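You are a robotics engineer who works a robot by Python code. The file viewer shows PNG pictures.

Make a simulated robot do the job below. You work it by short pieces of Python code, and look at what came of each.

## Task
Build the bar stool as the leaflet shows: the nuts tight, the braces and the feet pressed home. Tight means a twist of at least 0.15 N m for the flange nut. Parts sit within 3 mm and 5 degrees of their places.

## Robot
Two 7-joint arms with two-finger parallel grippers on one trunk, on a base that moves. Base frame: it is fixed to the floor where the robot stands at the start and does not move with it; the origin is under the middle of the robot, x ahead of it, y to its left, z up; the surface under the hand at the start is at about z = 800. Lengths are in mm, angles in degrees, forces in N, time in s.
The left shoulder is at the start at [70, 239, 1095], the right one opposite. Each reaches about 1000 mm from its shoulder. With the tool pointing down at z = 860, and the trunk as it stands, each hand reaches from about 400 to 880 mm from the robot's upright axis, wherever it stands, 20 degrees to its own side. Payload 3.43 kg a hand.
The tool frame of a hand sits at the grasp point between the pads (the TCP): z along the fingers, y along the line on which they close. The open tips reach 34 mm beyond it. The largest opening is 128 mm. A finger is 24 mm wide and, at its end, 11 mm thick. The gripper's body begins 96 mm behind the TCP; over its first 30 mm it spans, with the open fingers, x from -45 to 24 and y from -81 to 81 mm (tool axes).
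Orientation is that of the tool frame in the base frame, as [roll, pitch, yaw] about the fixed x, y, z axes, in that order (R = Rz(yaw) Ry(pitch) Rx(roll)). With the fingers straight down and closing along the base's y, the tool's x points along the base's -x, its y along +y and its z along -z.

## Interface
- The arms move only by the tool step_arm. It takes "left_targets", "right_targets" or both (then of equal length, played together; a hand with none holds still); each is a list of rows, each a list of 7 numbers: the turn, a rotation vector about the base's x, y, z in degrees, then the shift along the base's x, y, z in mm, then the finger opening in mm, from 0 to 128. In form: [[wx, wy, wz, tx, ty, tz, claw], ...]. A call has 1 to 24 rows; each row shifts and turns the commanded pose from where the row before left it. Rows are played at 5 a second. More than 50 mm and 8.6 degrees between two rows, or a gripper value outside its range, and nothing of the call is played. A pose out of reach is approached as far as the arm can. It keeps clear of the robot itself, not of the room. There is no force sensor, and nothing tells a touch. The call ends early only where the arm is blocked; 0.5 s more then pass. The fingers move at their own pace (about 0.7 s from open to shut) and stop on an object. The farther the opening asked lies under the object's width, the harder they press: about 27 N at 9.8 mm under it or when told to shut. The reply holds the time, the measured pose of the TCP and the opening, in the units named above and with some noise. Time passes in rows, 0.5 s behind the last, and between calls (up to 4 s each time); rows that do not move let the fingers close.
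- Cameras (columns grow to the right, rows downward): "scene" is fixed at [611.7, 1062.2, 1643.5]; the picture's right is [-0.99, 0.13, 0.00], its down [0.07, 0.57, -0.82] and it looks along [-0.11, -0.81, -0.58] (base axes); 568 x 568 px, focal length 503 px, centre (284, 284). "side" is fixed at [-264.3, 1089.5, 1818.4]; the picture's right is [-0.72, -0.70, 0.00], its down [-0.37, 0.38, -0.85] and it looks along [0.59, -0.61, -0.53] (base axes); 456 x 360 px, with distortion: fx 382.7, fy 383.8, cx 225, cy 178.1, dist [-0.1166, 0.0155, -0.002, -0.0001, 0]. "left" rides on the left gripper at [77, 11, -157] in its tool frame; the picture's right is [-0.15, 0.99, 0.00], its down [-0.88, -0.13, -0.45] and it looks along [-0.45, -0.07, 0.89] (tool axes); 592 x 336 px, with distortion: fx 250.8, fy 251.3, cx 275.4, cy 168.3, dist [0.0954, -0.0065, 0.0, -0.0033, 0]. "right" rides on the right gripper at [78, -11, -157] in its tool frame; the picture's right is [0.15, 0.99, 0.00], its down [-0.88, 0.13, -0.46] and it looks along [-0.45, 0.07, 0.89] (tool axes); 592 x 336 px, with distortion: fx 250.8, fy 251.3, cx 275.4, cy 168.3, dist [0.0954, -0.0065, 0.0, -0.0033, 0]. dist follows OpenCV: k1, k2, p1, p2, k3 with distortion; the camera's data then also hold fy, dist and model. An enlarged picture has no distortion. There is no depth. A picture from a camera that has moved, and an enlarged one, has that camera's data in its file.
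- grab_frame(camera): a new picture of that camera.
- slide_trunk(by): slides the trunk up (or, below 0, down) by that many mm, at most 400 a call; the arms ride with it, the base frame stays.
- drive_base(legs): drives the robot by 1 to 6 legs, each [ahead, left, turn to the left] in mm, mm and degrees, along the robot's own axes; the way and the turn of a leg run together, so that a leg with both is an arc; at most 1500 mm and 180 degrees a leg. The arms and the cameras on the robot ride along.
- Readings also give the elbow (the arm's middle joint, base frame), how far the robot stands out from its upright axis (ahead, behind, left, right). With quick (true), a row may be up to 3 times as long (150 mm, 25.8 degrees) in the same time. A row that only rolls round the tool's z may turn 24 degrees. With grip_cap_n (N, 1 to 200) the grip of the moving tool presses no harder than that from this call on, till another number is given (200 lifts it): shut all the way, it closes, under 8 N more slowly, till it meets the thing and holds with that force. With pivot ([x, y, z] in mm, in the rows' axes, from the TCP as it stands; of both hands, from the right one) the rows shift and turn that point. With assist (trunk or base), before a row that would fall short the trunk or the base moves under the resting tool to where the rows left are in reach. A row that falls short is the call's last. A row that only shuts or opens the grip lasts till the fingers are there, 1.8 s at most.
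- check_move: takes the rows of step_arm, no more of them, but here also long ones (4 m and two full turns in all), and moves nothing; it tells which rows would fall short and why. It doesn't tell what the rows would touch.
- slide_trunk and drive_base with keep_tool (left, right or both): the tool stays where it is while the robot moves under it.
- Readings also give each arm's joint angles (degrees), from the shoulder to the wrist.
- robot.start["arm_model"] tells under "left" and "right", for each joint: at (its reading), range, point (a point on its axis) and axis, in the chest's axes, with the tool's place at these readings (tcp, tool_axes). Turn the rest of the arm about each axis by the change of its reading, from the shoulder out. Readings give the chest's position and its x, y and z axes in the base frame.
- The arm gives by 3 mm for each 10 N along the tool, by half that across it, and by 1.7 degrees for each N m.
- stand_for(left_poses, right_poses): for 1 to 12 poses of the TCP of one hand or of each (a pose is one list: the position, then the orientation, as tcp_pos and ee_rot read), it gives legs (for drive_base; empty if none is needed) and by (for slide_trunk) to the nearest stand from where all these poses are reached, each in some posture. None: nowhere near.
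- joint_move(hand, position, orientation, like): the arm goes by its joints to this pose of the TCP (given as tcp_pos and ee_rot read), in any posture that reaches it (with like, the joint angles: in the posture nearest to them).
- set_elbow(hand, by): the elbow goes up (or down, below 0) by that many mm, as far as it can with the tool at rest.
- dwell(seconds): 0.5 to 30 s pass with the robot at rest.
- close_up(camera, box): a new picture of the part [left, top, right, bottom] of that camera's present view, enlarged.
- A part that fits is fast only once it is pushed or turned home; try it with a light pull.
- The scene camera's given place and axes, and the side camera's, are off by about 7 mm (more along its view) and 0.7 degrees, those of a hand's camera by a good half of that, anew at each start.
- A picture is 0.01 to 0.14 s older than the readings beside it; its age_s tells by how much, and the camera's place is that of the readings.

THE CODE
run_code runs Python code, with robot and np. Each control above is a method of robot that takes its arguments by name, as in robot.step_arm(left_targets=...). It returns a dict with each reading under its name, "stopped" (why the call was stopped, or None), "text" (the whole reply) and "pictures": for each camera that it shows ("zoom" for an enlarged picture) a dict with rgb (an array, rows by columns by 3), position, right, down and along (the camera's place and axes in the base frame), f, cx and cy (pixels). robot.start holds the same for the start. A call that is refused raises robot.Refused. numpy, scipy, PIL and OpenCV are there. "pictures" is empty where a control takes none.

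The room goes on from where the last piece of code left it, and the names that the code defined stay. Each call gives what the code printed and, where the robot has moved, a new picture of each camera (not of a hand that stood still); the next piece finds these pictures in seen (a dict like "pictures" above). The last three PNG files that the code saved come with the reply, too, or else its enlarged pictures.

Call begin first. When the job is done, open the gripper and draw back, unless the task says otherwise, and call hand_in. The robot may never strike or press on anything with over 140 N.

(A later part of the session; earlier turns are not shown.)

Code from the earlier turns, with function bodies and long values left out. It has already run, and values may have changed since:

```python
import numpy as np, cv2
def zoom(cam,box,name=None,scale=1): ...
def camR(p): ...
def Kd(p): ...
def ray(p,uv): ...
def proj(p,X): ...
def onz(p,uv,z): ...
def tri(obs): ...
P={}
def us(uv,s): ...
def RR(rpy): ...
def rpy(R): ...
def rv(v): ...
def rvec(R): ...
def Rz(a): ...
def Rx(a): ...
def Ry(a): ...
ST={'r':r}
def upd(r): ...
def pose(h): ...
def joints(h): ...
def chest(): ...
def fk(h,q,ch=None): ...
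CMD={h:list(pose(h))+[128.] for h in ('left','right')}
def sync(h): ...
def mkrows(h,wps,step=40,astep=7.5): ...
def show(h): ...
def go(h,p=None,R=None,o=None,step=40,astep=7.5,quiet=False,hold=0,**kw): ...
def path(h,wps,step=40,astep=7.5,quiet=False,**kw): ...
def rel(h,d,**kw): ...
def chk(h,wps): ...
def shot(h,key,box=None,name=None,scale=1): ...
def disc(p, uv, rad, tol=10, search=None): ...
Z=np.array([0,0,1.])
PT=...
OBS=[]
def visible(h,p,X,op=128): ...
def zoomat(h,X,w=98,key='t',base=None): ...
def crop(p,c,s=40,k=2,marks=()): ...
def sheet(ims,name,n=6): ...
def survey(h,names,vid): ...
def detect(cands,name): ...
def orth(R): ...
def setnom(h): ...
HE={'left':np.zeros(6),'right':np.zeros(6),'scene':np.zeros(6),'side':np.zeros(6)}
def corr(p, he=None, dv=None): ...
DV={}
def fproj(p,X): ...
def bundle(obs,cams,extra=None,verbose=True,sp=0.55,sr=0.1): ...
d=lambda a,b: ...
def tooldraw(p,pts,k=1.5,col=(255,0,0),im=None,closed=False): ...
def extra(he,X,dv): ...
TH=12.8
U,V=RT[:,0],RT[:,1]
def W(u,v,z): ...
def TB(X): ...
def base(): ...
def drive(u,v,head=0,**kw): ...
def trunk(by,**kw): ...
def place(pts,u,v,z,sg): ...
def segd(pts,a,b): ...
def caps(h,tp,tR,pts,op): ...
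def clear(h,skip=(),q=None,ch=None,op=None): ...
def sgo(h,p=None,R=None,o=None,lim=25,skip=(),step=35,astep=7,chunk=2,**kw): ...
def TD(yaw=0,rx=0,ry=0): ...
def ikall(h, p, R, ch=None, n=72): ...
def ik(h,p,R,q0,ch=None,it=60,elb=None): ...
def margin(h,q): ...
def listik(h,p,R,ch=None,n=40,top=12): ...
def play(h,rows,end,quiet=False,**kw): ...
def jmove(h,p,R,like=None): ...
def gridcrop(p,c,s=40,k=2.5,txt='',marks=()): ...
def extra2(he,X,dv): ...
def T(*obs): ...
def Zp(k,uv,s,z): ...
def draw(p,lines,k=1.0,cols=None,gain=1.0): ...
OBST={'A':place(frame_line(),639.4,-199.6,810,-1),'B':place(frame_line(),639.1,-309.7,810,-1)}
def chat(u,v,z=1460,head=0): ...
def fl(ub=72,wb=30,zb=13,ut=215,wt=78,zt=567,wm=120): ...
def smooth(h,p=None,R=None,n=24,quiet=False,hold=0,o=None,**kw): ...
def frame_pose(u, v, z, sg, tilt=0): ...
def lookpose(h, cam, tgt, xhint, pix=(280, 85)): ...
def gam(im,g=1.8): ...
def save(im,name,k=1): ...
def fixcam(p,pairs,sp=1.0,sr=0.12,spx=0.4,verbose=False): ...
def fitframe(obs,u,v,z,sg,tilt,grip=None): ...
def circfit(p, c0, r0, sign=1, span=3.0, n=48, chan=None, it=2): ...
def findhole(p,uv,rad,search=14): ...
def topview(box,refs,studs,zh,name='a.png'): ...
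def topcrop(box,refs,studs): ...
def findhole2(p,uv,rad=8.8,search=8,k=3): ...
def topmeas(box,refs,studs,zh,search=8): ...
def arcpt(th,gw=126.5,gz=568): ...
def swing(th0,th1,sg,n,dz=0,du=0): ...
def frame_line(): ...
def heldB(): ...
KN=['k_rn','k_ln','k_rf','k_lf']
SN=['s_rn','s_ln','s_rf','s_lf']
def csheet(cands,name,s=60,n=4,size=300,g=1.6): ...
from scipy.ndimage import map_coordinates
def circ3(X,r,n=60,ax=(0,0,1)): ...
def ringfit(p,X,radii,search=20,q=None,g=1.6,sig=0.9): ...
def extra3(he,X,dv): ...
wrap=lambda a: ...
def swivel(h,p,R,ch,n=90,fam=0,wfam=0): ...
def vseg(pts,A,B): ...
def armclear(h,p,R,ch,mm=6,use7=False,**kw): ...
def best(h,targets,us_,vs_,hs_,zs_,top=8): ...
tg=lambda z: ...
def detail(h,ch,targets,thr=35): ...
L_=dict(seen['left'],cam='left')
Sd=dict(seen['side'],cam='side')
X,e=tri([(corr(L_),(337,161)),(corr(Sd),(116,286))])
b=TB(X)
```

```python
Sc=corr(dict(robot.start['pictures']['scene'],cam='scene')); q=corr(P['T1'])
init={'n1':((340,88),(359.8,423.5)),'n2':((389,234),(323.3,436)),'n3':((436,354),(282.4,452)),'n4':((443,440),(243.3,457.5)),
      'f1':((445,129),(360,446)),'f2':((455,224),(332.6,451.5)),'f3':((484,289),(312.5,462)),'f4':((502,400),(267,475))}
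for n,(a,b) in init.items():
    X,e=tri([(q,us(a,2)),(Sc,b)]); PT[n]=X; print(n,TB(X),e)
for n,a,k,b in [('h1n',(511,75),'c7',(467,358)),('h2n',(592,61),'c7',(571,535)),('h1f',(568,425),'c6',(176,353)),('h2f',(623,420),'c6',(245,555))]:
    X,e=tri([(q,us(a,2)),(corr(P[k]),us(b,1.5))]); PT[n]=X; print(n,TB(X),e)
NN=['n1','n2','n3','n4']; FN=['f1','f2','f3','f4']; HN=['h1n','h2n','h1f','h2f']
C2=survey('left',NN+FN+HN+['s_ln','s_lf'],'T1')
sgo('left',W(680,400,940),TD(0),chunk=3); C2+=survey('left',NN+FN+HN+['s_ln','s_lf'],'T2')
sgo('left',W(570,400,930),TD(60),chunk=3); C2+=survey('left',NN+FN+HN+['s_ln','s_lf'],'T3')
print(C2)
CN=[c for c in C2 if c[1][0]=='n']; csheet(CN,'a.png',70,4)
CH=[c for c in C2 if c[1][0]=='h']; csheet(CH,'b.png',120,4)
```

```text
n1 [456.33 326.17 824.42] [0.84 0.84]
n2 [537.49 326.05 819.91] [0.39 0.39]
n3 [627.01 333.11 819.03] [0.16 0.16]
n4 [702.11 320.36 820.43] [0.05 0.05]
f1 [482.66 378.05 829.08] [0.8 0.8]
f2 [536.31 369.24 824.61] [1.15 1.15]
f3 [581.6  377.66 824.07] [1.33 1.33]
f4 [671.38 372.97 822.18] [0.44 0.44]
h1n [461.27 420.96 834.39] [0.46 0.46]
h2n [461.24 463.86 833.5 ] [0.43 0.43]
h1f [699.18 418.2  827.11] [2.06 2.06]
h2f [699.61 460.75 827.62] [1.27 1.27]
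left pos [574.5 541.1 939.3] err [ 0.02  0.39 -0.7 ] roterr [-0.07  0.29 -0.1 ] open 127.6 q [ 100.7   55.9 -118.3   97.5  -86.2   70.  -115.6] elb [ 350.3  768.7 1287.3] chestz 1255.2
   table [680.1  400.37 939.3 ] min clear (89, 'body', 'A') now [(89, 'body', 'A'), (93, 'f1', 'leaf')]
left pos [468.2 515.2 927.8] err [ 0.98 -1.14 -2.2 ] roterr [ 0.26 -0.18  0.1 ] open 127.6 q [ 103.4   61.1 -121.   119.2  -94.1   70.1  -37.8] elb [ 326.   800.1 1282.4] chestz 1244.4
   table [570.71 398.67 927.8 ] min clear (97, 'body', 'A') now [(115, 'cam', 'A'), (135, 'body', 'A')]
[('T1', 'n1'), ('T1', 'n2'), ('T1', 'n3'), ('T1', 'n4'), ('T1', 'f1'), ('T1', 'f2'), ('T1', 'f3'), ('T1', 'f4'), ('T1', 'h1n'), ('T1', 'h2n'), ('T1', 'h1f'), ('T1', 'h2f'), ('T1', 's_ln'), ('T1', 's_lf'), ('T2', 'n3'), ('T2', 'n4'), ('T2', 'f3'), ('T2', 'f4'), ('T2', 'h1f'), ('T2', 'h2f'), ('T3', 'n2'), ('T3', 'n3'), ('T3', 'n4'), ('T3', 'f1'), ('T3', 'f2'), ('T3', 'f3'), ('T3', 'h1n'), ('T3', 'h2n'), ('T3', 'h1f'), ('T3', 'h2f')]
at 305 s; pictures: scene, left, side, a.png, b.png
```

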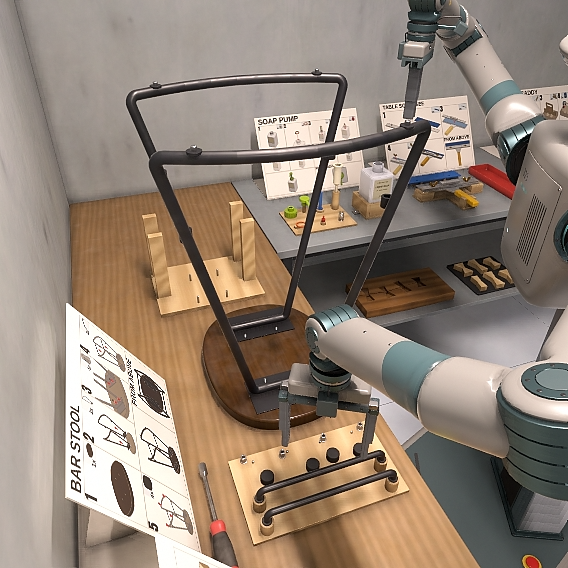

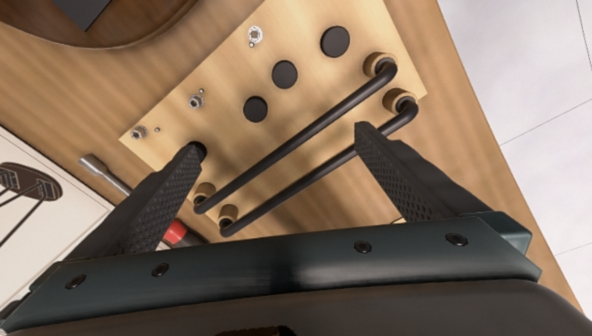

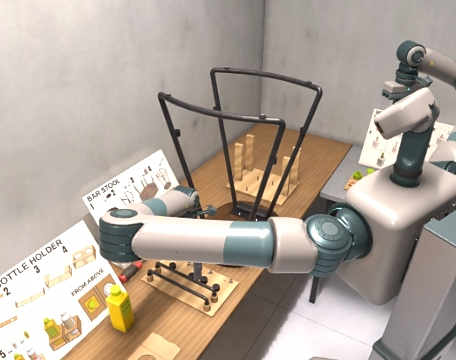

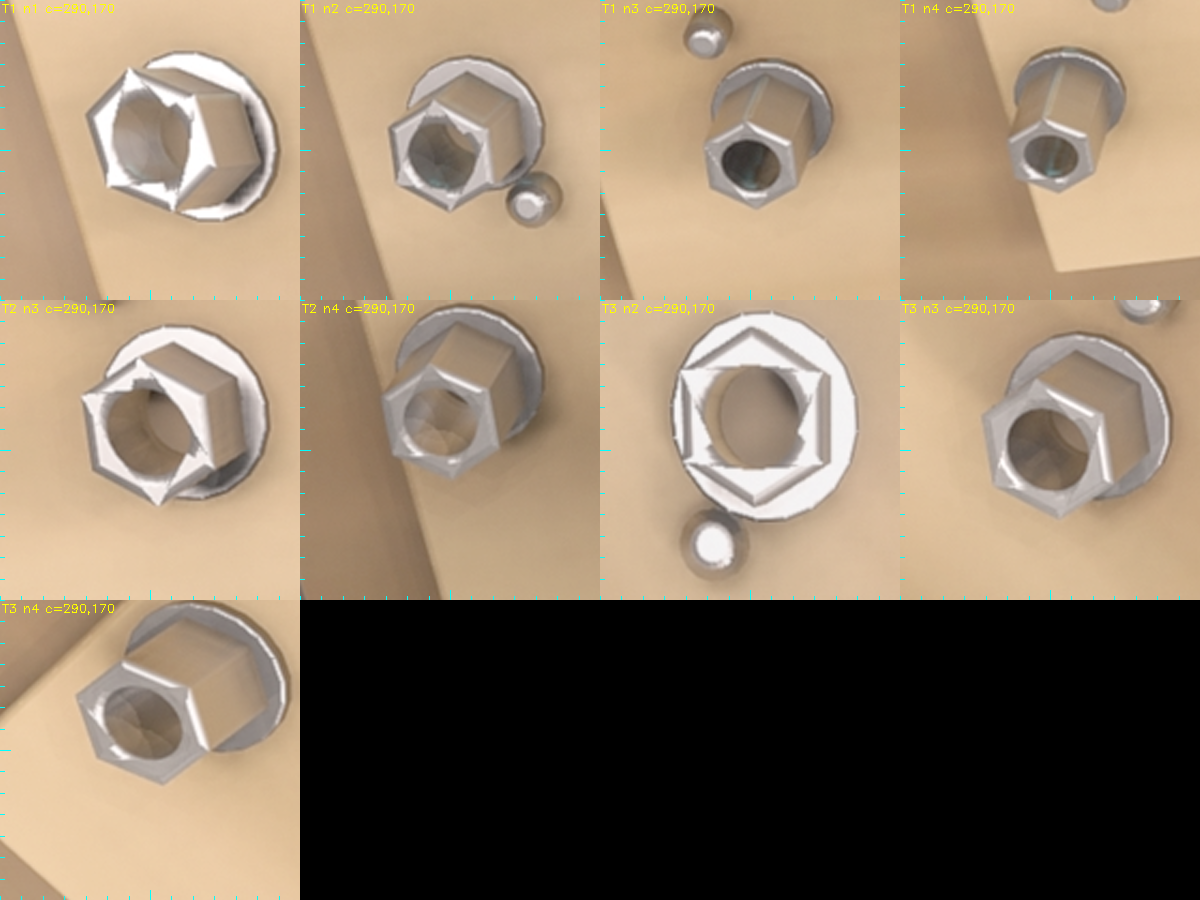

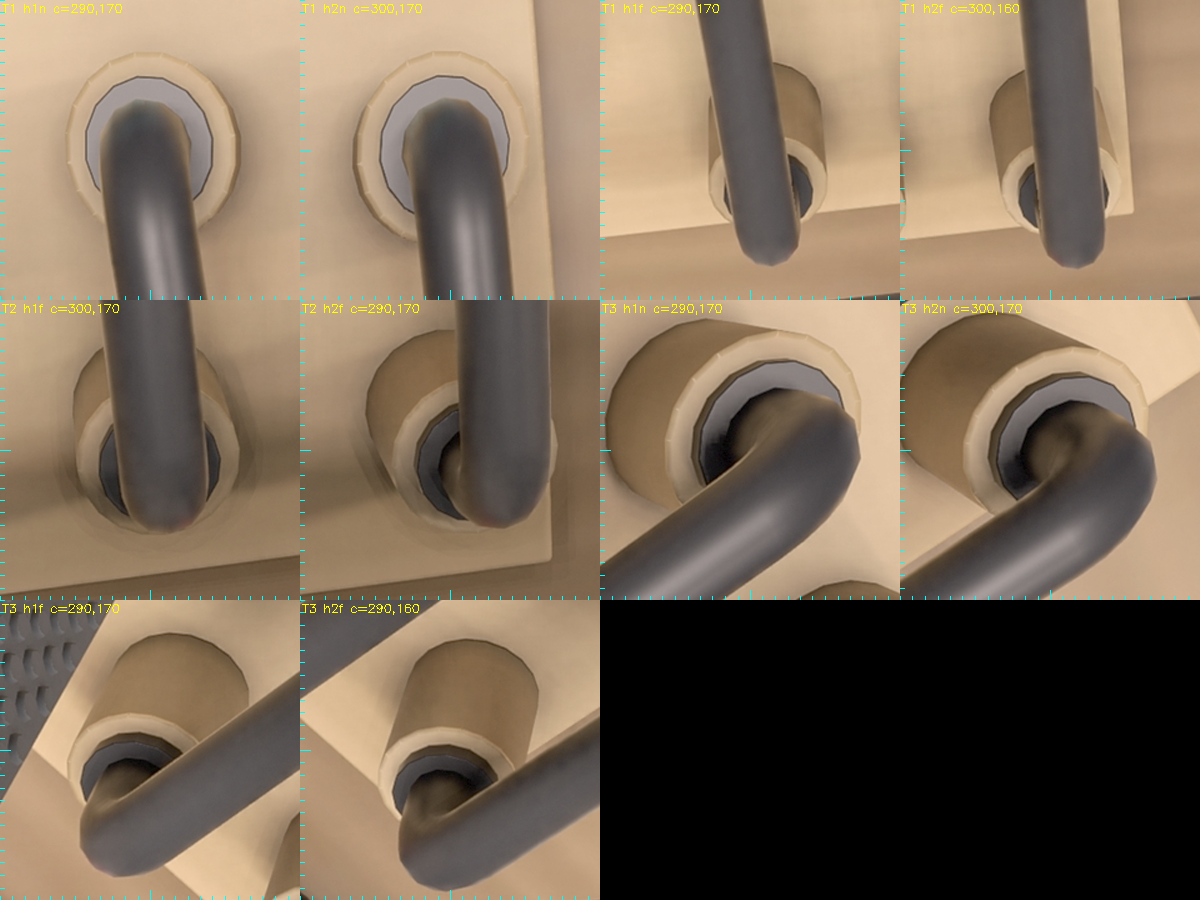

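```python
def edgeimg(p,g=1.3,sig=0.9):
    im=cv2.GaussianBlur(gam(p['rgb'],g).astype(np.float32),(0,0),sig); return cv2.Sobel(im,cv2.CV_32F,1,0)/8,cv2.Sobel(im,cv2.CV_32F,0,1)/8
def hexpts(X,ang,af=10,m=8):
    a=np.radians(ang+TH+60*np.arange(7)); v=X+af/np.sqrt(3)*np.c_[np.cos(a),np.sin(a),0*a]
    t=np.linspace(0.12,0.88,m)[:,None]; return [v[i]+(v[i+1]-v[i])*t for i in range(6)]
def curves2d(q,curves):
    pts=[];nr=[]
    for c in curves:
        e=proj(q,c); t=np.gradient(e,axis=0); t/=np.linalg.norm(t,axis=1)[:,None]; pts.append(e); nr.append(np.c_[t[:,1],-t[:,0]])
    return np.vstack(pts),np.vstack(nr)
def escore(G,pts,nr,D):
    xy=pts[None]+D[:,None]; s=0
    for c in range(3): s=s+(map_coordinates(G[0][:,:,c],[xy[...,1],xy[...,0]],order=1)*nr[:,0]+map_coordinates(G[1][:,:,c],[xy[...,1],xy[...,0]],order=1)*nr[:,1])**2
    return (s**0.25).mean(1)
def shapefit(p,X,curves,search=20,q=None,G=None,g=1.3,pic=True):
    q=q or corr(p); G=G or edgeimg(p,g); pts,nr=curves2d(q,curves)
    a=np.arange(-search,search+.1,1.); D=np.stack(np.meshgrid(a,a),-1).reshape(-1,2); b=D[np.argmax(escore(G,pts,nr,D))]
    a=np.arange(-1.2,1.21,.2); D=b+np.stack(np.meshgrid(a,a),-1).reshape(-1,2); s=escore(G,pts,nr,D); b=D[np.argmax(s)]
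    c=proj(q,X)[0]+b; v=None
    if pic:
        ext=max(25,1.2*np.abs(pts-proj(q,X)[0]).max()); pp=dict(p); pp['rgb']=gam(p['rgb'],g); v=cv2.resize(crop(pp,c,ext,100/ext,[(e+b,0.01,(255,0,0)) for e in pts[::3]]),(200,200))
    return c,s.max(),v
def lab(im,t): cv2.putText(im,t,(2,12),0,0.42,(255,255,0),1); return im
rd=[(151,139),(440,156),(750,165),(1050,158),(148,431),(440,423),(748,416),(1047,449),(143,722)]
OB2=[]
for (c,n),xy in zip(CN,rd): OB2.append((c,n,P[c+n],np.array(xy)%300/(300/140)-70+np.array([290,170]),1.2))
for n,k,uv in [('n4','c2',us((213,380),1.6)),('n3','c2',us((566,332),1.6)),('n1','c7',us((273,37),1.5))]: OB2.append(('scene',n,P[k],uv,1.0))
for n in HN: PT[n][2]=831
ims=[]
for c,n in CH+[('c7','h1n'),('c7','h2n'),('c6','h1f'),('c6','h2f')]:
    p=P[c+n] if c+n in P else P[c]; uv,s_,im=ringfit(p,PT[n],[12.2,(9,2.5),(12.5,-25)],26); OB2.append((c if c[0]=='T' else 'scene',n,p,uv,1.2)); ims.append(lab(im,'%s %s %.1f'%(c,n,s_)))
sheet(ims,'a.png',6)
for n in NN+HN:
    X,e=tri([(corr(o[2]),o[3]) for o in OB2 if o[1]==n]); print(n,TB(X),e)
```

```text
n1 [455.74 324.99 822.  ] [0.14 0.14]
n2 [537.16 324.72 822.09] [1.01 1.01]
n3 [626.91 333.31 821.55] [1.59 1.43 0.98 0.64]
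n4 [701.14 319.27 821.3 ] [2.04 1.45 1.02 0.49]
h1n [460.55 420.15 834.13] [0.84 1.07 0.25]
h2n [460.57 463.27 833.91] [1.03 1.26 0.32]
h1f [700.65 419.71 833.97] [1.86 1.48 0.87 0.53]
h2f [700.76 462.7  833.98] [1.91 1.48 0.86 0.49]
at 305 s; pictures: a.png
```

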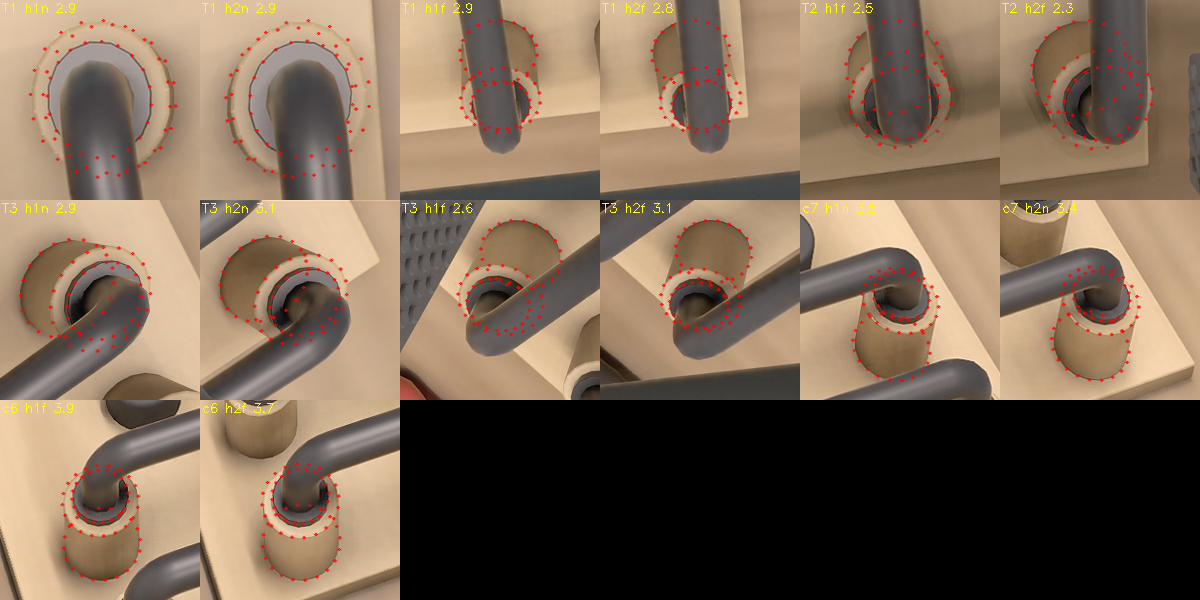

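```python
for n in NN+HN: PT[n]=tri([(corr(o[2]),o[3]) for o in OB2 if o[1]==n])[0]
for c,n in C2:
    if n[0]=='s':
        p=P[c+n]; uv,s_,im=ringfit(p,PT[n],[1.8,(3,-1.2)],10); OB2.append((c,n,p,uv,1.0))
def nutcurves(X,ang,H=14,af=10,rf=7.2): return hexpts(X-[0,0,0.5],ang,af)+[circ3(X,3.3,24),circ3(X-[0,0,H-0.8],rf,36)]
def fitnut(p,X,uv,H=None):
    q=corr(p); X=onz(q,uv,X[2]); G=edgeimg(p); res=[]
    for ang in np.arange(0,60,5):
        c,s_,_=shapefit(p,X,hexpts(X-[0,0,0.5],ang),4,q,G,pic=False); res.append((s_,ang,c))
    s_,ang,c=max(res,key=lambda r:r[0]); X=onz(q,c,X[2])
    from scipy.optimize import minimize
    def f(x):
        Y=X+[x[0],x[1],0]; pts,nr=curves2d(q,nutcurves(Y,x[2],x[3],x[4],x[5])); return -escore(G,pts,nr,np.zeros((1,2)))[0]
    bb=min([(f([0,0,ang,H_,10,rf]),H_,rf) for H_ in np.arange(12,18,0.5) for rf in (6.6,6.9,7.2,7.5)])
    x0=np.array([0,0,ang,bb[1],10,bb[2]]); s=minimize(f,x0,method='Nelder-Mead',options=dict(initial_simplex=np.vstack([x0,x0+np.diag([.1,.1,2,.3,.2,.2])]),xatol=0.02,fatol=1e-3)); x=s.x; Y=X+[x[0],x[1],0]
    c,s_,im=shapefit(p,Y,nutcurves(Y,*x[2:]),1,q,G); return proj(q,Y)[0],x[2:],im
ims=[]; OB3=[]
for o in OB2:
    if o[1][0]=='n' and o[0][0]=='T':
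        uv,x,im=fitnut(o[2],PT[o[1]],o[3]); print(o[0],o[1],x); ims.append(lab(im,o[0]+o[1])); OB3.append((o[0],o[1],o[2],uv,0.8))
    else: OB3.append(o)
sheet(ims,'a.png',5)
def extra4(he,X,dv):
    r=extra3(he,X,dv); r+=[(X[n][2]-X['n1'][2])/0.1 for n in NN[1:]]+[(X[n][2]-X['h1n'][2])/0.1 for n in HN[1:]]; return r
s=bundle(OBS+OB3,['left','right','scene','side'],extra4,verbose=False); print(2*s.cost,len(s.fun)-len(s.x),HE)
for n in SN+NN+HN+KN: print(n,TB(PT[n]))
print(d('h1n','h1f'),d('h2n','h2f'),d('k_ln','k_rn'),d('k_lf','k_rf'),[DV[v] for v in('T1','T2','T3')])
```

```text
T1 n1 [ 0.68 11.19  8.99  7.04]
T1 n2 [50.6  13.79  9.76  6.66]
T1 n3 [52.8  12.61 10.    7.14]
T1 n4 [55.33 13.69 10.03  7.2 ]
T2 n3 [54.38 13.26  9.79  6.76]
T2 n4 [54.63 12.61  9.74  6.97]
T3 n2 [51.01 18.54 10.07  6.84]
T3 n3 [51.71 13.59  9.73  6.75]
T3 n4 [55.39 12.83  9.99  6.97]
139.0095057102129 228 {'left': array([ 1.12,  1.12, -0.95,  0.13, -0.05, -0.03]), 'right': array([ 0.01,  1.01,  0.44,  0.07, -0.33,  0.24]), 'scene': array([2.06, 0.26, 8.41, 0.34, 0.36, 0.44]), 'side': array([ 2.42, -1.08, -4.76,  0.15, -0.01,  0.28])}
s_rn [524.9    1.45 840.69]
s_ln [524.94 157.34 840.74]
s_rf [604.92   1.42 840.77]
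s_lf [604.98 157.32 840.81]
n1 [454.56 324.18 820.91]
n2 [537.12 324.54 820.9 ]
n3 [627.14 332.99 820.92]
n4 [701.3  319.06 820.9 ]
h1n [460.01 420.04 833.68]
h2n [460.03 463.14 833.68]
h1f [700.57 419.57 833.67]
h2f [700.67 462.55 833.67]
k_rn [ 385.47  -41.23 1263.22]
k_ln [ 384.43  198.62 1262.92]
k_rf [ 744.23  -42.17 1263.27]
k_lf [ 743.65  199.89 1263.28]
(np.float64(240.55768207686336), np.float64(-167.31238847007174)) (np.float64(240.64398852528925), np.float64(-167.33983530223813)) (np.float64(239.85414047738564), np.float64(103.04758484029551)) (np.float64(242.06038417168764), np.float64(102.93786688584458)) [array([-0.84, -0.57, -0.93, -0.05,  0.15, -0.01]), array([ 1.09,  0.08,  0.49, -0.  , -0.07,  0.02]), array([ 0.36,  0.27, -0.04,  0.05, -0.05, -0.01])]
at 305 s; pictures: a.png
```

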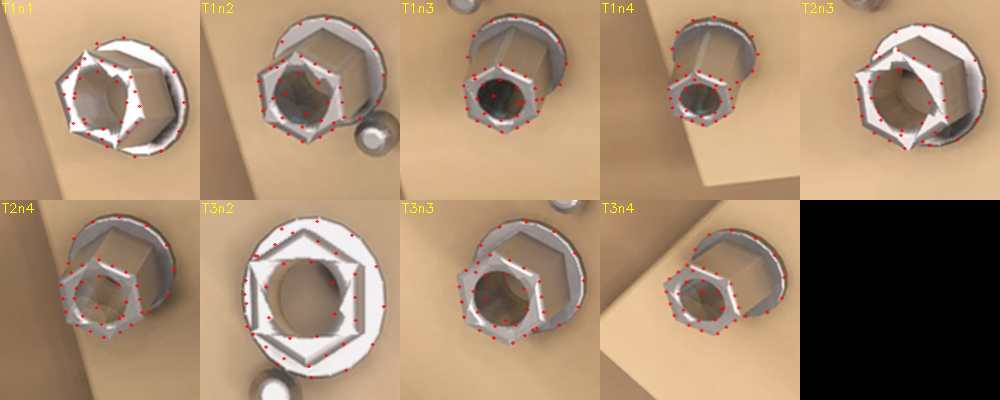

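```python
ims=[]
for k,n,sg in[('R5s_ln','s_ln',1),('R5s_rn','s_rn',-1)]:
    p=dict(P[k]); p['vid']='R5'; X=PT[n].copy(); X[2]=843
    lines=[np.array([X+W(-30,sg*w,0),X+W(110,sg*w,0)]) for w in(20,30,40)]
    im=draw(p,lines,4,gain=2.0); c=(proj(corr(p),PT[n]+U*30)[0]*4).astype(int); ims.append(im[max(0,c[1]-350):c[1]+350,c[0]-300:c[0]+300][:640])
sheet(ims,'a.png')
save(gam(P['F10_0']['rgb']),'b.png',2)
```

```text
at 305 s; pictures: a.png, b.png
```

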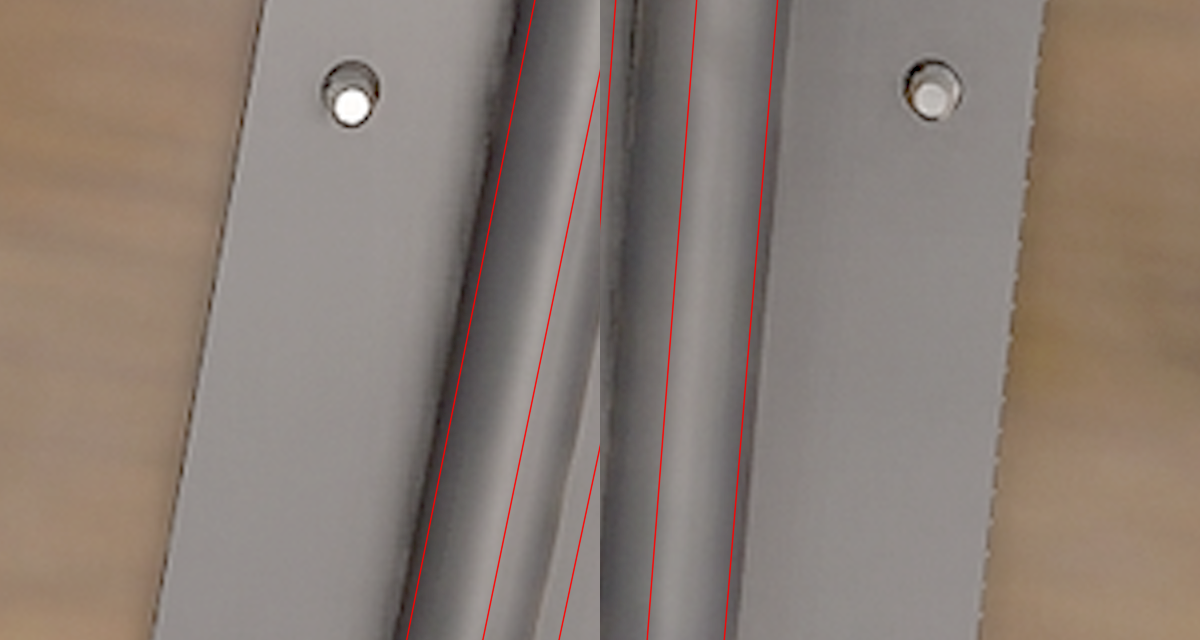

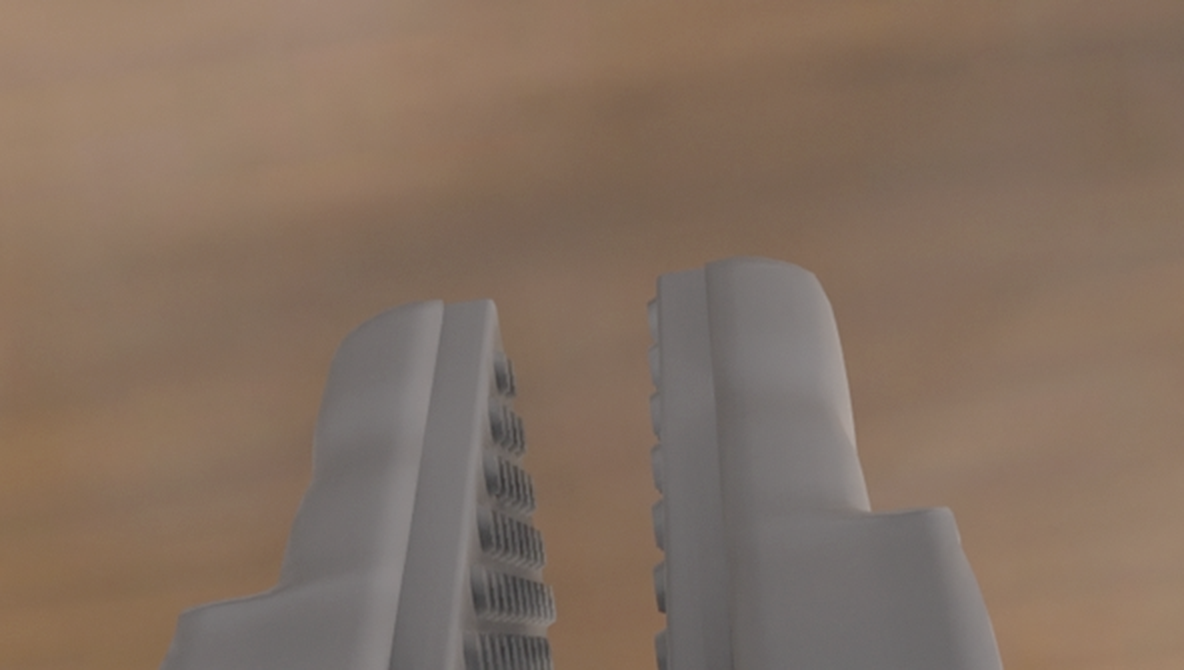

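```python
def postures(h,p,R,ch=None,top=3):
    ch=ch or chest()
    for wf in(0,1):
        s=swivel(h,p,R,ch,120,0,wf)
        if s is None: print('  out of reach'); return
        Q,M,E,S0,Wc=s; m=M.min(1); k=np.argsort(-m)[:1]
        for i in k: print('  wf',wf,'margin',round(m[i]),np.round(Q[i]),'elb',np.round(TB(E[i])),'wrist',np.round(TB(Wc)),clear(h,q=Q[i],ch=ch)[:1])
for cam in [W(200,40,960),W(230,0,950),W(230,40,1000),W(250,-40,980)]:
    for nm,xh in [('top',Z),('below',-Z),('right',-V),('left',V)]:
        p_,R_=lookpose('right',cam,W(565,80,845),xh); print(np.round(TB(cam)),nm,np.round(TB(p_))); postures('right',p_,R_)
```

```text
[200.  40. 960.] top [343.  51. 859.]
  wf 0 margin 15 [ -26.   -3.   -7.  129. -132.   37.  -53.] elb [-200.  136.  845.] wrist [113.  16. 895.] [(116, 'f1', 'B')]
  wf 1 margin 15 [-26.  -3.  -7. 129.  48. -37. 127.] elb [-200.  136.  845.] wrist [113.  16. 895.] [(116, 'f1', 'B')]
[200.  40. 960.] below [374.  64. 961.]
  out of reach
[200.  40. 960.] right [352. 111. 907.]
  wf 0 margin 6 [-17.   7. -39. 138. 156.  47. 105.] elb [-178.   62.  829.] wrist [124. 122. 969.] [(105, 'f2', 'A')]
  wf 1 margin 6 [ -28.  -10.  -25.  138.   -3.  -41. -109.] elb [-187.  195.  860.] wrist [124. 122. 969.] [(105, 'f2', 'A')]
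[200.  40. 960.] left [365.   4. 913.]
  wf 0 margin 7 [ -11.   -0.   -1.  137. -139.   67. -120.] elb [-114.   67.  818.] wrist [151. -55. 990.] [(69, 'f1', 'B')]
  wf 1 margin 7 [-11.  -0.  -1. 137.  41. -67.  60.] elb [-114.   67.  818.] wrist [151. -55. 990.] [(69, 'f1', 'B')]
[230.  -0. 950.] top [372.  29. 850.]
  wf 0 margin 21 [ -18.   -1.   -3.  123. -121.   46.  -59.] elb [-159.   99.  828.] wrist [147. -34. 884.] [(83, 'f1', 'B')]
  wf 1 margin 21 [-18.  -1.  -3. 123.  59. -46. 121.] elb [-159.   99.  828.] wrist [147. -34. 884.] [(83, 'f1', 'B')]
[230.  -0. 950.] below [400.  45. 952.]
  wf 0 margin 3 [  -3.   -7.  -11.  141. -161.   81.  157.] elb [-36.  95. 819.] wrist [ 191.    5. 1054.] [(63, 'f2', 'B')]
  wf 1 margin 3 [ -3.  -7. -11. 141.  19. -81. -23.] elb [-36.  95. 819.] wrist [ 191.    5. 1054.] [(63, 'f2', 'B')]
[230.  -0. 950.] right [373.  89. 900.]
  wf 0 margin 8 [ 19.  34. -74. 136. 146.  62. 153.] elb [ -41. -202.  893.] wrist [146.  72. 962.] [(106, 'f2', 'A')]
  wf 1 margin 8 [ -22.   -8.  -18.  136.   15.  -47. -117.] elb [-157.  163.  841.] wrist [146.  72. 962.] [(105, 'f2', 'A')]
[230.  -0. 950.] left [398. -15. 902.]
  wf 0 margin 16 [  -4.    2.    2.  128. -128.   70. -125.] elb [-75.  30. 815.] wrist [ 192. -101.  977.] [(35, 'f1', 'B')]
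  wf 1 margin 16 [ -4.   2.   2. 128.  52. -70.  55.] elb [-75.  30. 815.] wrist [ 192. -101.  977.] [(35, 'f1', 'B')]
[ 230.   40. 1000.] top [359.  51. 882.]
  wf 0 margin 9 [ -20.   -4.   -9.  135. -148.   51.  -36.] elb [-163.  127.  833.] wrist [135.  14. 947.] [(100, 'f1', 'B')]
  wf 1 margin 9 [-20.  -4.  -9. 135.  32. -51. 144.] elb [-163.  127.  833.] wrist [135.  14. 947.] [(100, 'f1', 'B')]
[ 230.   40. 1000.] below [403.  65. 979.]
  out of reach
[ 230.   40. 1000.] right [374. 111. 928.]
  wf 0 margin 3 [ -9.   3. -41. 141. 160.  66. 101.] elb [-109.   59.  817.] wrist [ 156.  121. 1019.] [(87, 'f2', 'A')]
  wf 1 margin 3 [ -20.  -13.  -28.  141.  -10.  -60. -105.] elb [-126.  194.  846.] wrist [ 156.  121. 1019.] [(87, 'f2', 'A')]
[ 230.   40. 1000.] left [388.   5. 932.]
  wf 0 margin 6 [  -2.   -2.   -3.  138. -146.   81. -111.] elb [-49.  50. 815.] wrist [ 185.  -55. 1036.] [(48, 'f1', 'B')]
  wf 1 margin 6 [ -2.  -2.  -3. 138.  34. -81.  69.] elb [-49.  50. 815.] wrist [ 185.  -55. 1036.] [(48, 'f1', 'B')]
[250. -40. 980.] top [378.   4. 868.]
  wf 0 margin 19 [ -11.    1.    2.  125. -120.   60.  -53.] elb [-122.   56.  818.] wrist [167. -87. 922.] [(65, 'f1', 'B')]
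  wf 1 margin 19 [-11.   1.   2. 125.  60. -60. 127.] elb [-122.   56.  818.] wrist [167. -87. 922.] [(65, 'f1', 'B')]
[250. -40. 980.] below [412.  27. 967.]
  wf 0 margin 5 [   7.   -5.   -7.  139. -152.   94.  156.] elb [ 22.  48. 825.] wrist [ 219.  -37. 1087.] [(42, 'f2', 'B')]
  wf 1 margin 5 [  7.  -5.  -7. 139.  28. -94. -24.] elb [ 22.  48. 825.] wrist [ 219.  -37. 1087.] [(43, 'f2', 'B')]
[250. -40. 980.] right [377.  66. 920.]
  wf 0 margin 4 [ -13.   -6.  -12.  140. -157.   66.   66.] elb [-109.  122.  824.] wrist [ 160.   22. 1003.] [(101, 'f2', 'B')]
  wf 1 margin 4 [ -13.   -6.  -12.  140.   23.  -66. -114.] elb [-109.  122.  824.] wrist [ 160.   22. 1003.] [(102, 'f2', 'B')]
[250. -40. 980.] left [413. -35. 915.]
  wf 0 margin 20 [   5.    4.    5.  124. -123.   81. -120.] elb [-26. -14. 821.] wrist [ 225. -146. 1006.] [(15, 'f1', 'B')]
  wf 1 margin 20 [  5.   4.   5. 124.  57. -81.  60.] elb [-26. -14. 821.] wrist [ 225. -146. 1006.] [(15, 'f1', 'B')]
at 305 s; pictures: none, as the robot has not moved
```

```python
pO,RO=lookpose('right',W(190,-10,985),W(565,80,845),Z)
pI=pO+W(-130,-170,90); RI=Rz(-25)@RO
postures('right',pO,RO); postures('right',pI,RI)
def simj(h,q0,q1,n=11):
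    for s_ in np.linspace(0,1,n):
        q=q0+(q1-q0)*s_; a=fk(h,q); print(np.round(TB(a[0])),'elb',np.round(TB(a[2][3])),np.round(TB(a[1][:,2]),2),clear(h,q=q)[:1])
Q,M,E,S0,Wc=swivel('right',pI,RI,chest(),36,0,0)
for q,m,e in zip(Q,M,E):
    if m.min()>8: print(np.round(q),np.round(TB(e)))
print(joints('right'))
```

```text
wf 0 margin 11 [ -22.    0.    1.  133. -124.   52.  -52.] elb [-191.   96.  835.] wrist [104. -45. 924.] [(114, 'f1', 'B')]
  wf 1 margin 11 [-22.   0.   1. 133.  56. -52. 128.] elb [-191.   96.  835.] wrist [104. -45. 924.] [(114, 'f1', 'B')]
  out of reach
Traceback (most recent call last):
  File "code65", line 8, in <module>
    Q,M,E,S0,Wc=swivel('right',pI,RI,chest(),36,0,0)
    ^^^^^^^^^^^
TypeError: cannot unpack non-iterable NoneType object
at 305 s; pictures: none, as the robot has not moved
```

```python
for nm,xh in [('left',V),('top',Z),('left-top',V+Z)]:
    pO,RO=lookpose('right',W(215,-30,975),W(565,80,845),xh); print(nm,TB(pO),rvec(RO@pose('right')[1].T))
    Q,M,E,S0,Wc=swivel('right',pO,RO,chest(),24,0,0)
    for q,m,e in zip(Q,M,E):
        if m.min()>4: print('  ',np.round(q),np.round(TB(e)))
    chk('right',[(W(200,-150,1050),None,None),(W(300,-80,960),rv(rvec(RO@pose('right')[1].T)/2)@pose('right')[1],None),(pO,RO,None)])
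```

```text
left [381.22 -34.06 918.36] [ 56.36 -41.66 -24.05]
   [  -1.    5.    6.  129. -123.   78. -122.] [-66.  -0. 817.]
   [   1.   -7.   15.  129. -126.   90. -130.] [-17.  68. 819.]
   [   5.  -18.   25.  129. -130.  102. -139.] [ 41. 125. 838.]
   [  90.   50. -140.  129.  130.   39.   42.] [  61. -364. 1217.]
   [  74.   57. -118.  129.  142.   28.   23.] [   1. -371. 1159.]
   [  29.   57.  -61.  129. -160.   23.  -48.] [ -92. -327. 1029.]
   [  14.   50.  -40.  129. -138.   31.  -76.] [-119. -279.  966.]
   [   5.   40.  -24.  129. -128.   41.  -93.] [-130. -218.  909.]
   [   0.   28.  -13.  129. -123.   53. -104.] [-125. -148.  864.]
   [  -2.   17.   -3.  129. -122.   66. -113.] [-103.  -74.  833.]
every row is in reach
top [349.76   7.35 868.71] [ 92.1    0.86 -94.45]
   [ -17.    1.    2.  128. -118.   55.  -55.] [-161.   74.  826.]
   [ -16.  -10.   12.  128. -118.   68.  -63.] [-116.  144.  829.]
   [  69.   46. -135.  128.  118.   59.  120.] [  67. -340. 1109.]
   [  54.   52. -114.  128.  120.   46.  111.] [  -4. -341. 1066.]
   [ 35.  55. -89. 128. 125.  34.  99.] [ -70. -322. 1019.]
   [ 15.  52. -64. 128. 140.  23.  79.] [-126. -283.  971.]
   [  -9.   36.  -29.  128. -148.   20.   -6.] [-194. -159.  886.]
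   [ -14.   25.  -17.  128. -129.   30.  -31.] [-202.  -83.  855.]
   [ -17.   13.   -7.  128. -121.   42.  -45.] [-191.   -3.  835.]
every row is in reach
left-top [365.71 -24.19 884.97] [ 76.34 -23.47 -58.94]
   [  -9.    4.    6.  126. -117.   66.  -91.] [-117.   28.  818.]
   [  -7.   -8.   15.  126. -119.   79.  -98.] [-69.  95. 818.]
   [  -3.  -19.   26.  126. -122.   92. -106.] [ -9. 150. 833.]
   [  79.   49. -138.  126.  117.   47.   87.] [  57. -358. 1164.]
   [  64.   56. -117.  126.  122.   34.   76.] [  -9. -361. 1115.]
   [ 42.  59. -89. 126. 134.  23.  57.] [ -68. -344. 1060.]
   [   6.   49.  -40.  126. -147.   18.  -34.] [-151. -257.  949.]
   [  -3.   39.  -25.  126. -126.   28.  -61.] [-169. -193.  900.]
   [  -7.   27.  -13.  126. -119.   41.  -75.] [-169. -121.  860.]
   [  -9.   16.   -3.  126. -116.   53.  -84.] [-151.  -46.  832.]
every row is in reach
at 305 s; pictures: scene, side
```

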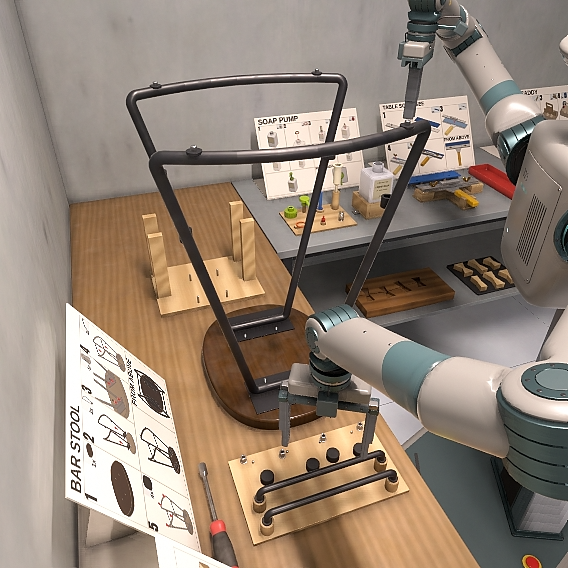

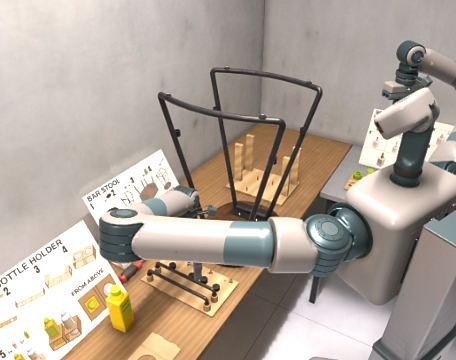

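```python
pO,RO=lookpose('right',W(205,-20,985),W(565,80,845),V+Z,pix=(285,70))
R0_=CMD['right'][1].copy()
sgo('right',W(190,-170,1060),None,chunk=3)
sgo('right',W(280,-90,970),rv(rvec(RO@R0_.T)/2)@R0_,chunk=2)
sgo('right',pO,RO,chunk=2)
p=shot('right','t',[190,10,380,118],'a.png',2)
```

```text
right pos [ 223.7 -122.9 1060.1] err [0.76 0.78 0.1 ] roterr [-0.08  0.05 -0.  ] open 9.3 q [ 122.8   66.6 -118.8  139.3  -80.7   81.9  -91.6] elb [  12.6 -382.8 1338.5] chestz 1247.2
   table [ 190.91 -169.41 1060.1 ] min clear (130, 'body', 'B') now [(130, 'body', 'B'), (148, 'fore2', 'B')]
right pos [294.2 -24.7 969.9] err [ 1.22  1.03 -0.1 ] roterr [-0.02 -0.1  -0.07] open 9.3 q [ 101.6   69.7 -121.8  138.3 -106.5   35.7  -56.8] elb [   7.6 -393.4 1264. ] chestz 1244.3
   table [281.42 -89.27 969.9 ] min clear (120, 'body', 'B') now [(123, 'body', 'B'), (138, 'f1', 'B')]
right pos [349.7  52.6 886.2] err [ 2.18  0.7  -0.43] roterr [0.17 0.19 0.11] open 9.3 q [   6.8   51.2  -43.7  130.9 -164.1   24.3  -15.6] elb [ -90.8 -295.7  963.9] chestz 1245.7
   table [352.66 -26.18 886.2 ] min clear (77, 'f1', 'B') now [(77, 'f1', 'B'), (92, 'f2', 'B')]
at 316 s; pictures: scene, right, side, a.png
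```

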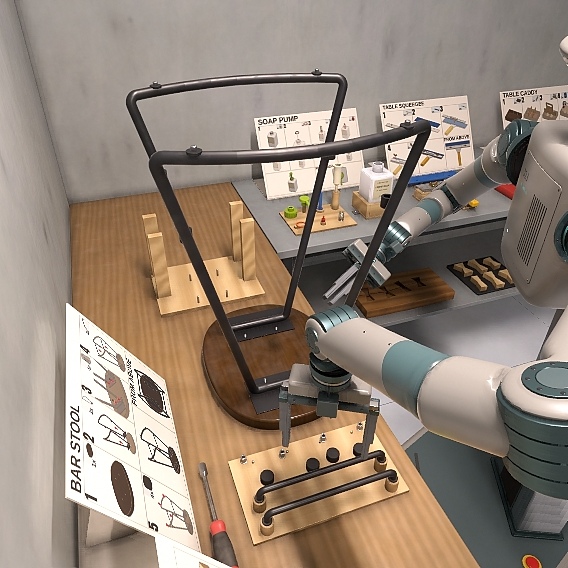

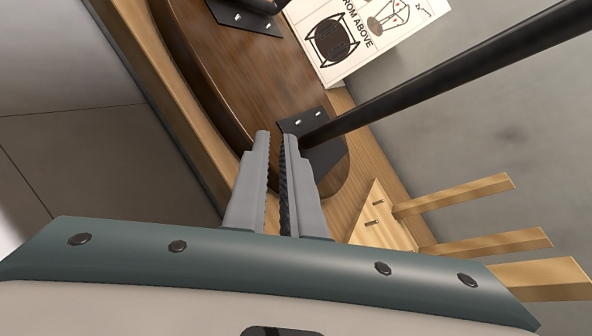

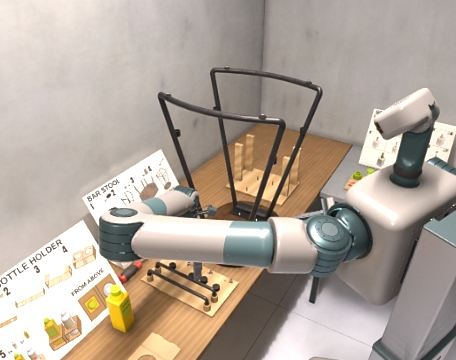

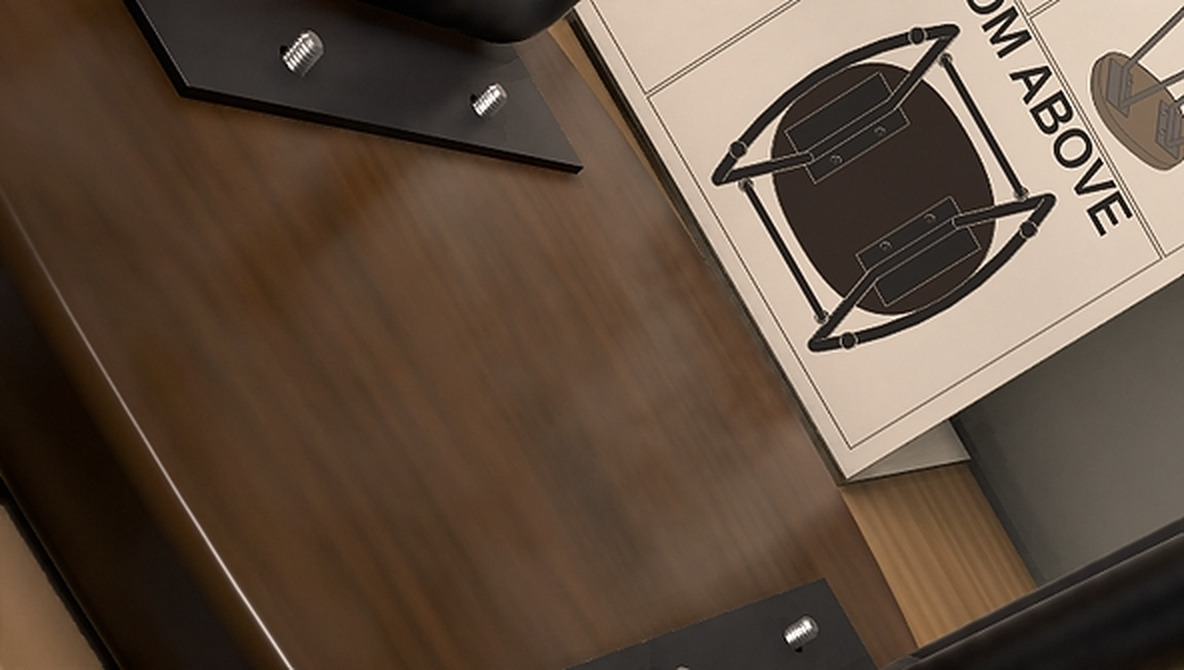

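```python
NANG={'n1':0,'n2':51,'n3':53,'n4':55}
def upcrop(p,X,mm=25,size=400,q=None,g=1.5,marks=()):
    q=q or corr(p); a=X-q['position']; dist=np.linalg.norm(a); a/=dist; r_=np.cross(a,Z); r_/=np.linalg.norm(r_); dn=np.cross(a,r_)
    f=size/2/mm*dist; Kv=np.array([[f,0,size/2],[0,f,size/2],[0,0,1]]); H=Kd(q)[0]@camR(q)@np.array([r_,dn,a]).T@np.linalg.inv(Kv)
    im=cv2.warpPerspective(gam(p['rgb'],g),H,(size,size),flags=cv2.INTER_CUBIC|cv2.WARP_INVERSE_MAP)
    for c in marks:
        cc=(np.array(c)-q['position'])@np.array([r_,dn,a]).T; uv=cc[:,:2]/cc[:,2:]*f+size/2
        for e in uv: cv2.circle(im,(int(e[0]*16),int(e[1]*16)),10,(255,0,0),-1,cv2.LINE_AA,4)
    return im
def intool(q,X): return q['tR'].T@(X-q['tp'])
def see_nut(n,search=22):
    p=zoomat('left',PT[n],98,'t'); q=corr(p)
    c,s_,im=shapefit(p,PT[n],nutcurves(PT[n],NANG[n],13.2,9.9,6.9),search,q); X=onz(q,c,PT[n][2]); t=intool(q,X)
    print(n,'table',TB(X),'in tool',t,'score',round(s_,2)); return t,im,p
def tgt(X,R,off): return X-R@np.array(off,float)
Rn=TD(NANG['n3']-60)
sgo('left',tgt(PT['n3'],Rn,[-8,0,34+45]),Rn,o=26,chunk=3)
go('left',tgt(PT['n3'],Rn,[-8,0,34+8]),step=15,hold=1)
t,im,p=see_nut('n3'); save(im,'a.png',2); save(gam(p['rgb'],1.3),'b.png',2)
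```

```text
left pos [530.7 463.3 897.8] err [ 0.88  0.45 -2.12] roterr [0.39 0.14 0.2 ] open 26.3 q [  97.8   49.7 -119.6  105.7  -91.6   66.1 -106.7] elb [ 376.5  733.4 1275.2] chestz 1250.0
   table [620.16 334.21 897.8 ] min clear (46, 'body', 'A') now [(46, 'body', 'A'), (87, 'wrist', 'A')]
left pos [529.9 464.3 862.3] err [ 0.08  1.45 -0.62] roterr [0.39 0.14 0.3 ] open 26.3 q [  94.6   48.5 -121.1  103.8  -94.    62.6 -106.2] elb [ 387.5  725.6 1257.5] chestz 1249.8
n3 table [628.1  331.75 820.92] in tool [-7.32 -1.3  41.24] score 4.78
at 321 s; pictures: scene, left, side, a.png, b.png
```

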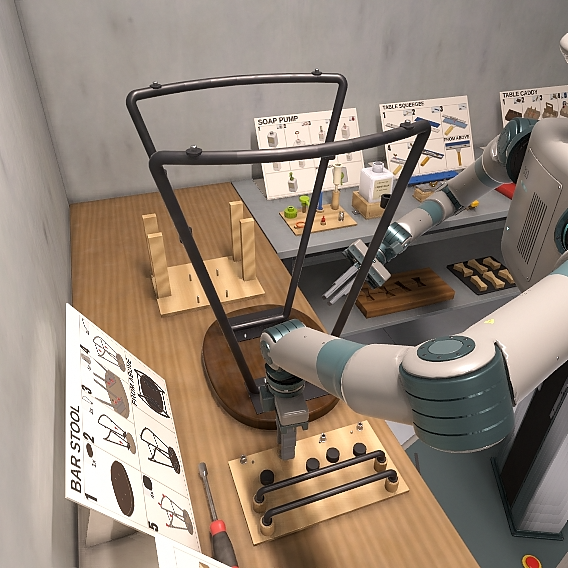

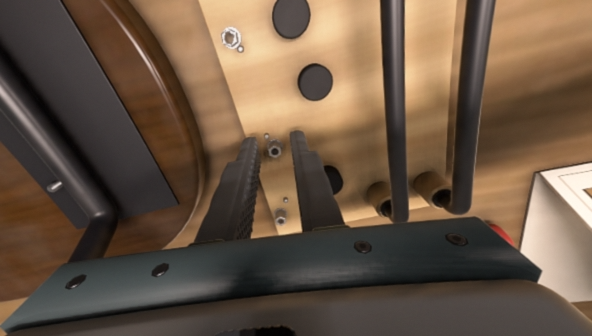

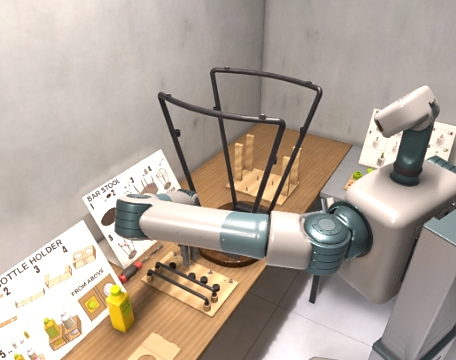

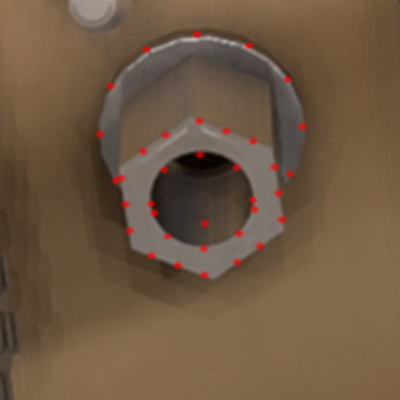

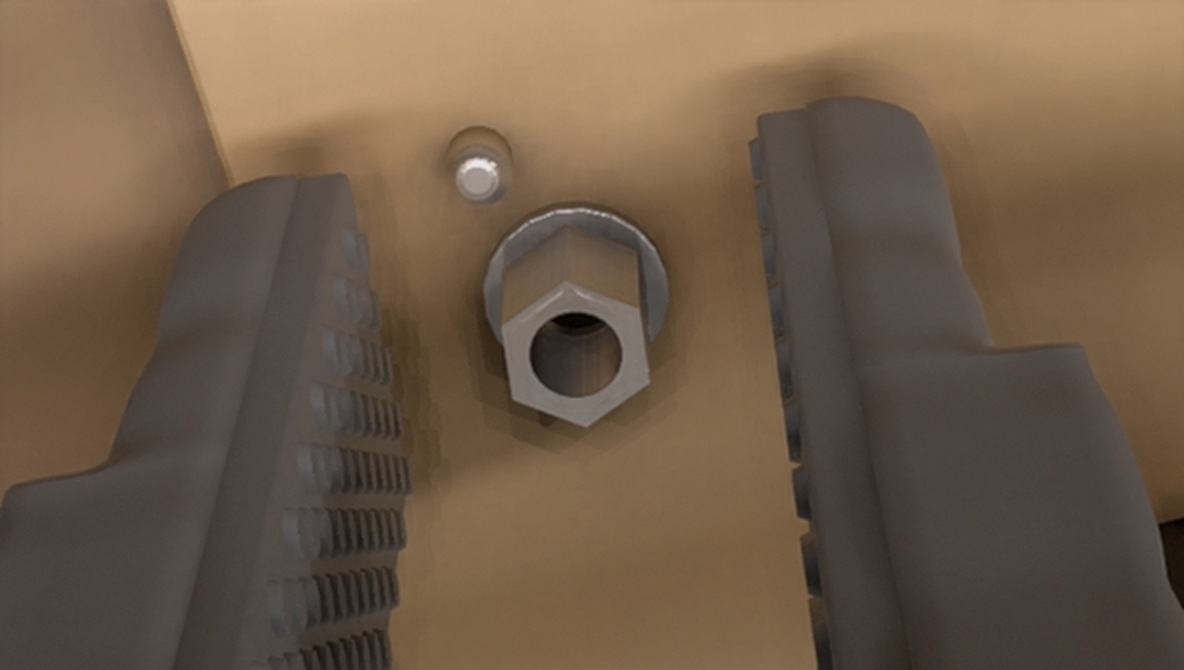

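```python
OFF=np.array([-7,0,27.5])
def toolmove(h,d,**kw): return rel(h,CMD[h][1]@np.array(d,float),**kw)
toolmove('left',t-OFF,step=4,hold=1)
t,im,p=see_nut('n3'); ims=[im]
if np.abs(t-OFF).max()>0.7:
    toolmove('left',(t-OFF)*0.8,step=2,hold=1); t,im,p=see_nut('n3'); ims.append(im)
go('left',o=14,hold=1,quiet=True); go('left',o=0,hold=3)
p=zoomat('left',PT['n3'],98,'t'); a=gam(p['rgb'],1.5)
rel('left',[0,0,25],step=5,hold=1)
q=corr(shot('left','t')); p=zoomat('left',q['tp']+q['tR']@OFF,98,'nh'); b=gam(p['rgb'],1.5)
sheet([a,b],'a.png')
```

```text
left pos [531.1 462.9 848.1] err [ 0.83  1.31 -1.08] roterr [0.39 0.14 0.3 ] open 26.3 q [  93.1   47.9 -121.2  102.8  -94.9   61.5 -106. ] elb [ 385.5  721.  1248.3] chestz 1249.7
n3 table [628.63 333.96 820.92] in tool [-6.2  -0.04 26.96] score 4.95
left pos [531.  462.9 848.1] err [ 1.36  1.4  -1.51] roterr [0.4  0.04 0.3 ] open 26.3 q [  93.1   47.9 -121.2  102.8  -94.9   61.5 -106. ] elb [ 385.5  721.  1248.3] chestz 1249.7
n3 table [628.89 333.89 820.92] in tool [-6.53 -0.07 26.98] score 5.01
left pos [532.1 461.6 848.2] err [ 2.46  0.1  -1.41] roterr [0.38 0.24 0.3 ] open 9.1 q [  93.    47.8 -121.1  102.7  -94.8   61.6 -106. ] elb [ 383.3  720.9 1249.5] chestz 1249.7
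left pos [531. 462. 872.] err [ 1.36  0.5  -2.61] roterr [0.38 0.24 0.3 ] open 9.1 q [  95.3   48.8 -120.2  104.3  -93.3   64.  -106.3] elb [ 385.2  727.4 1261.2] chestz 1249.7
at 326 s; pictures: scene, left, side, a.png
```

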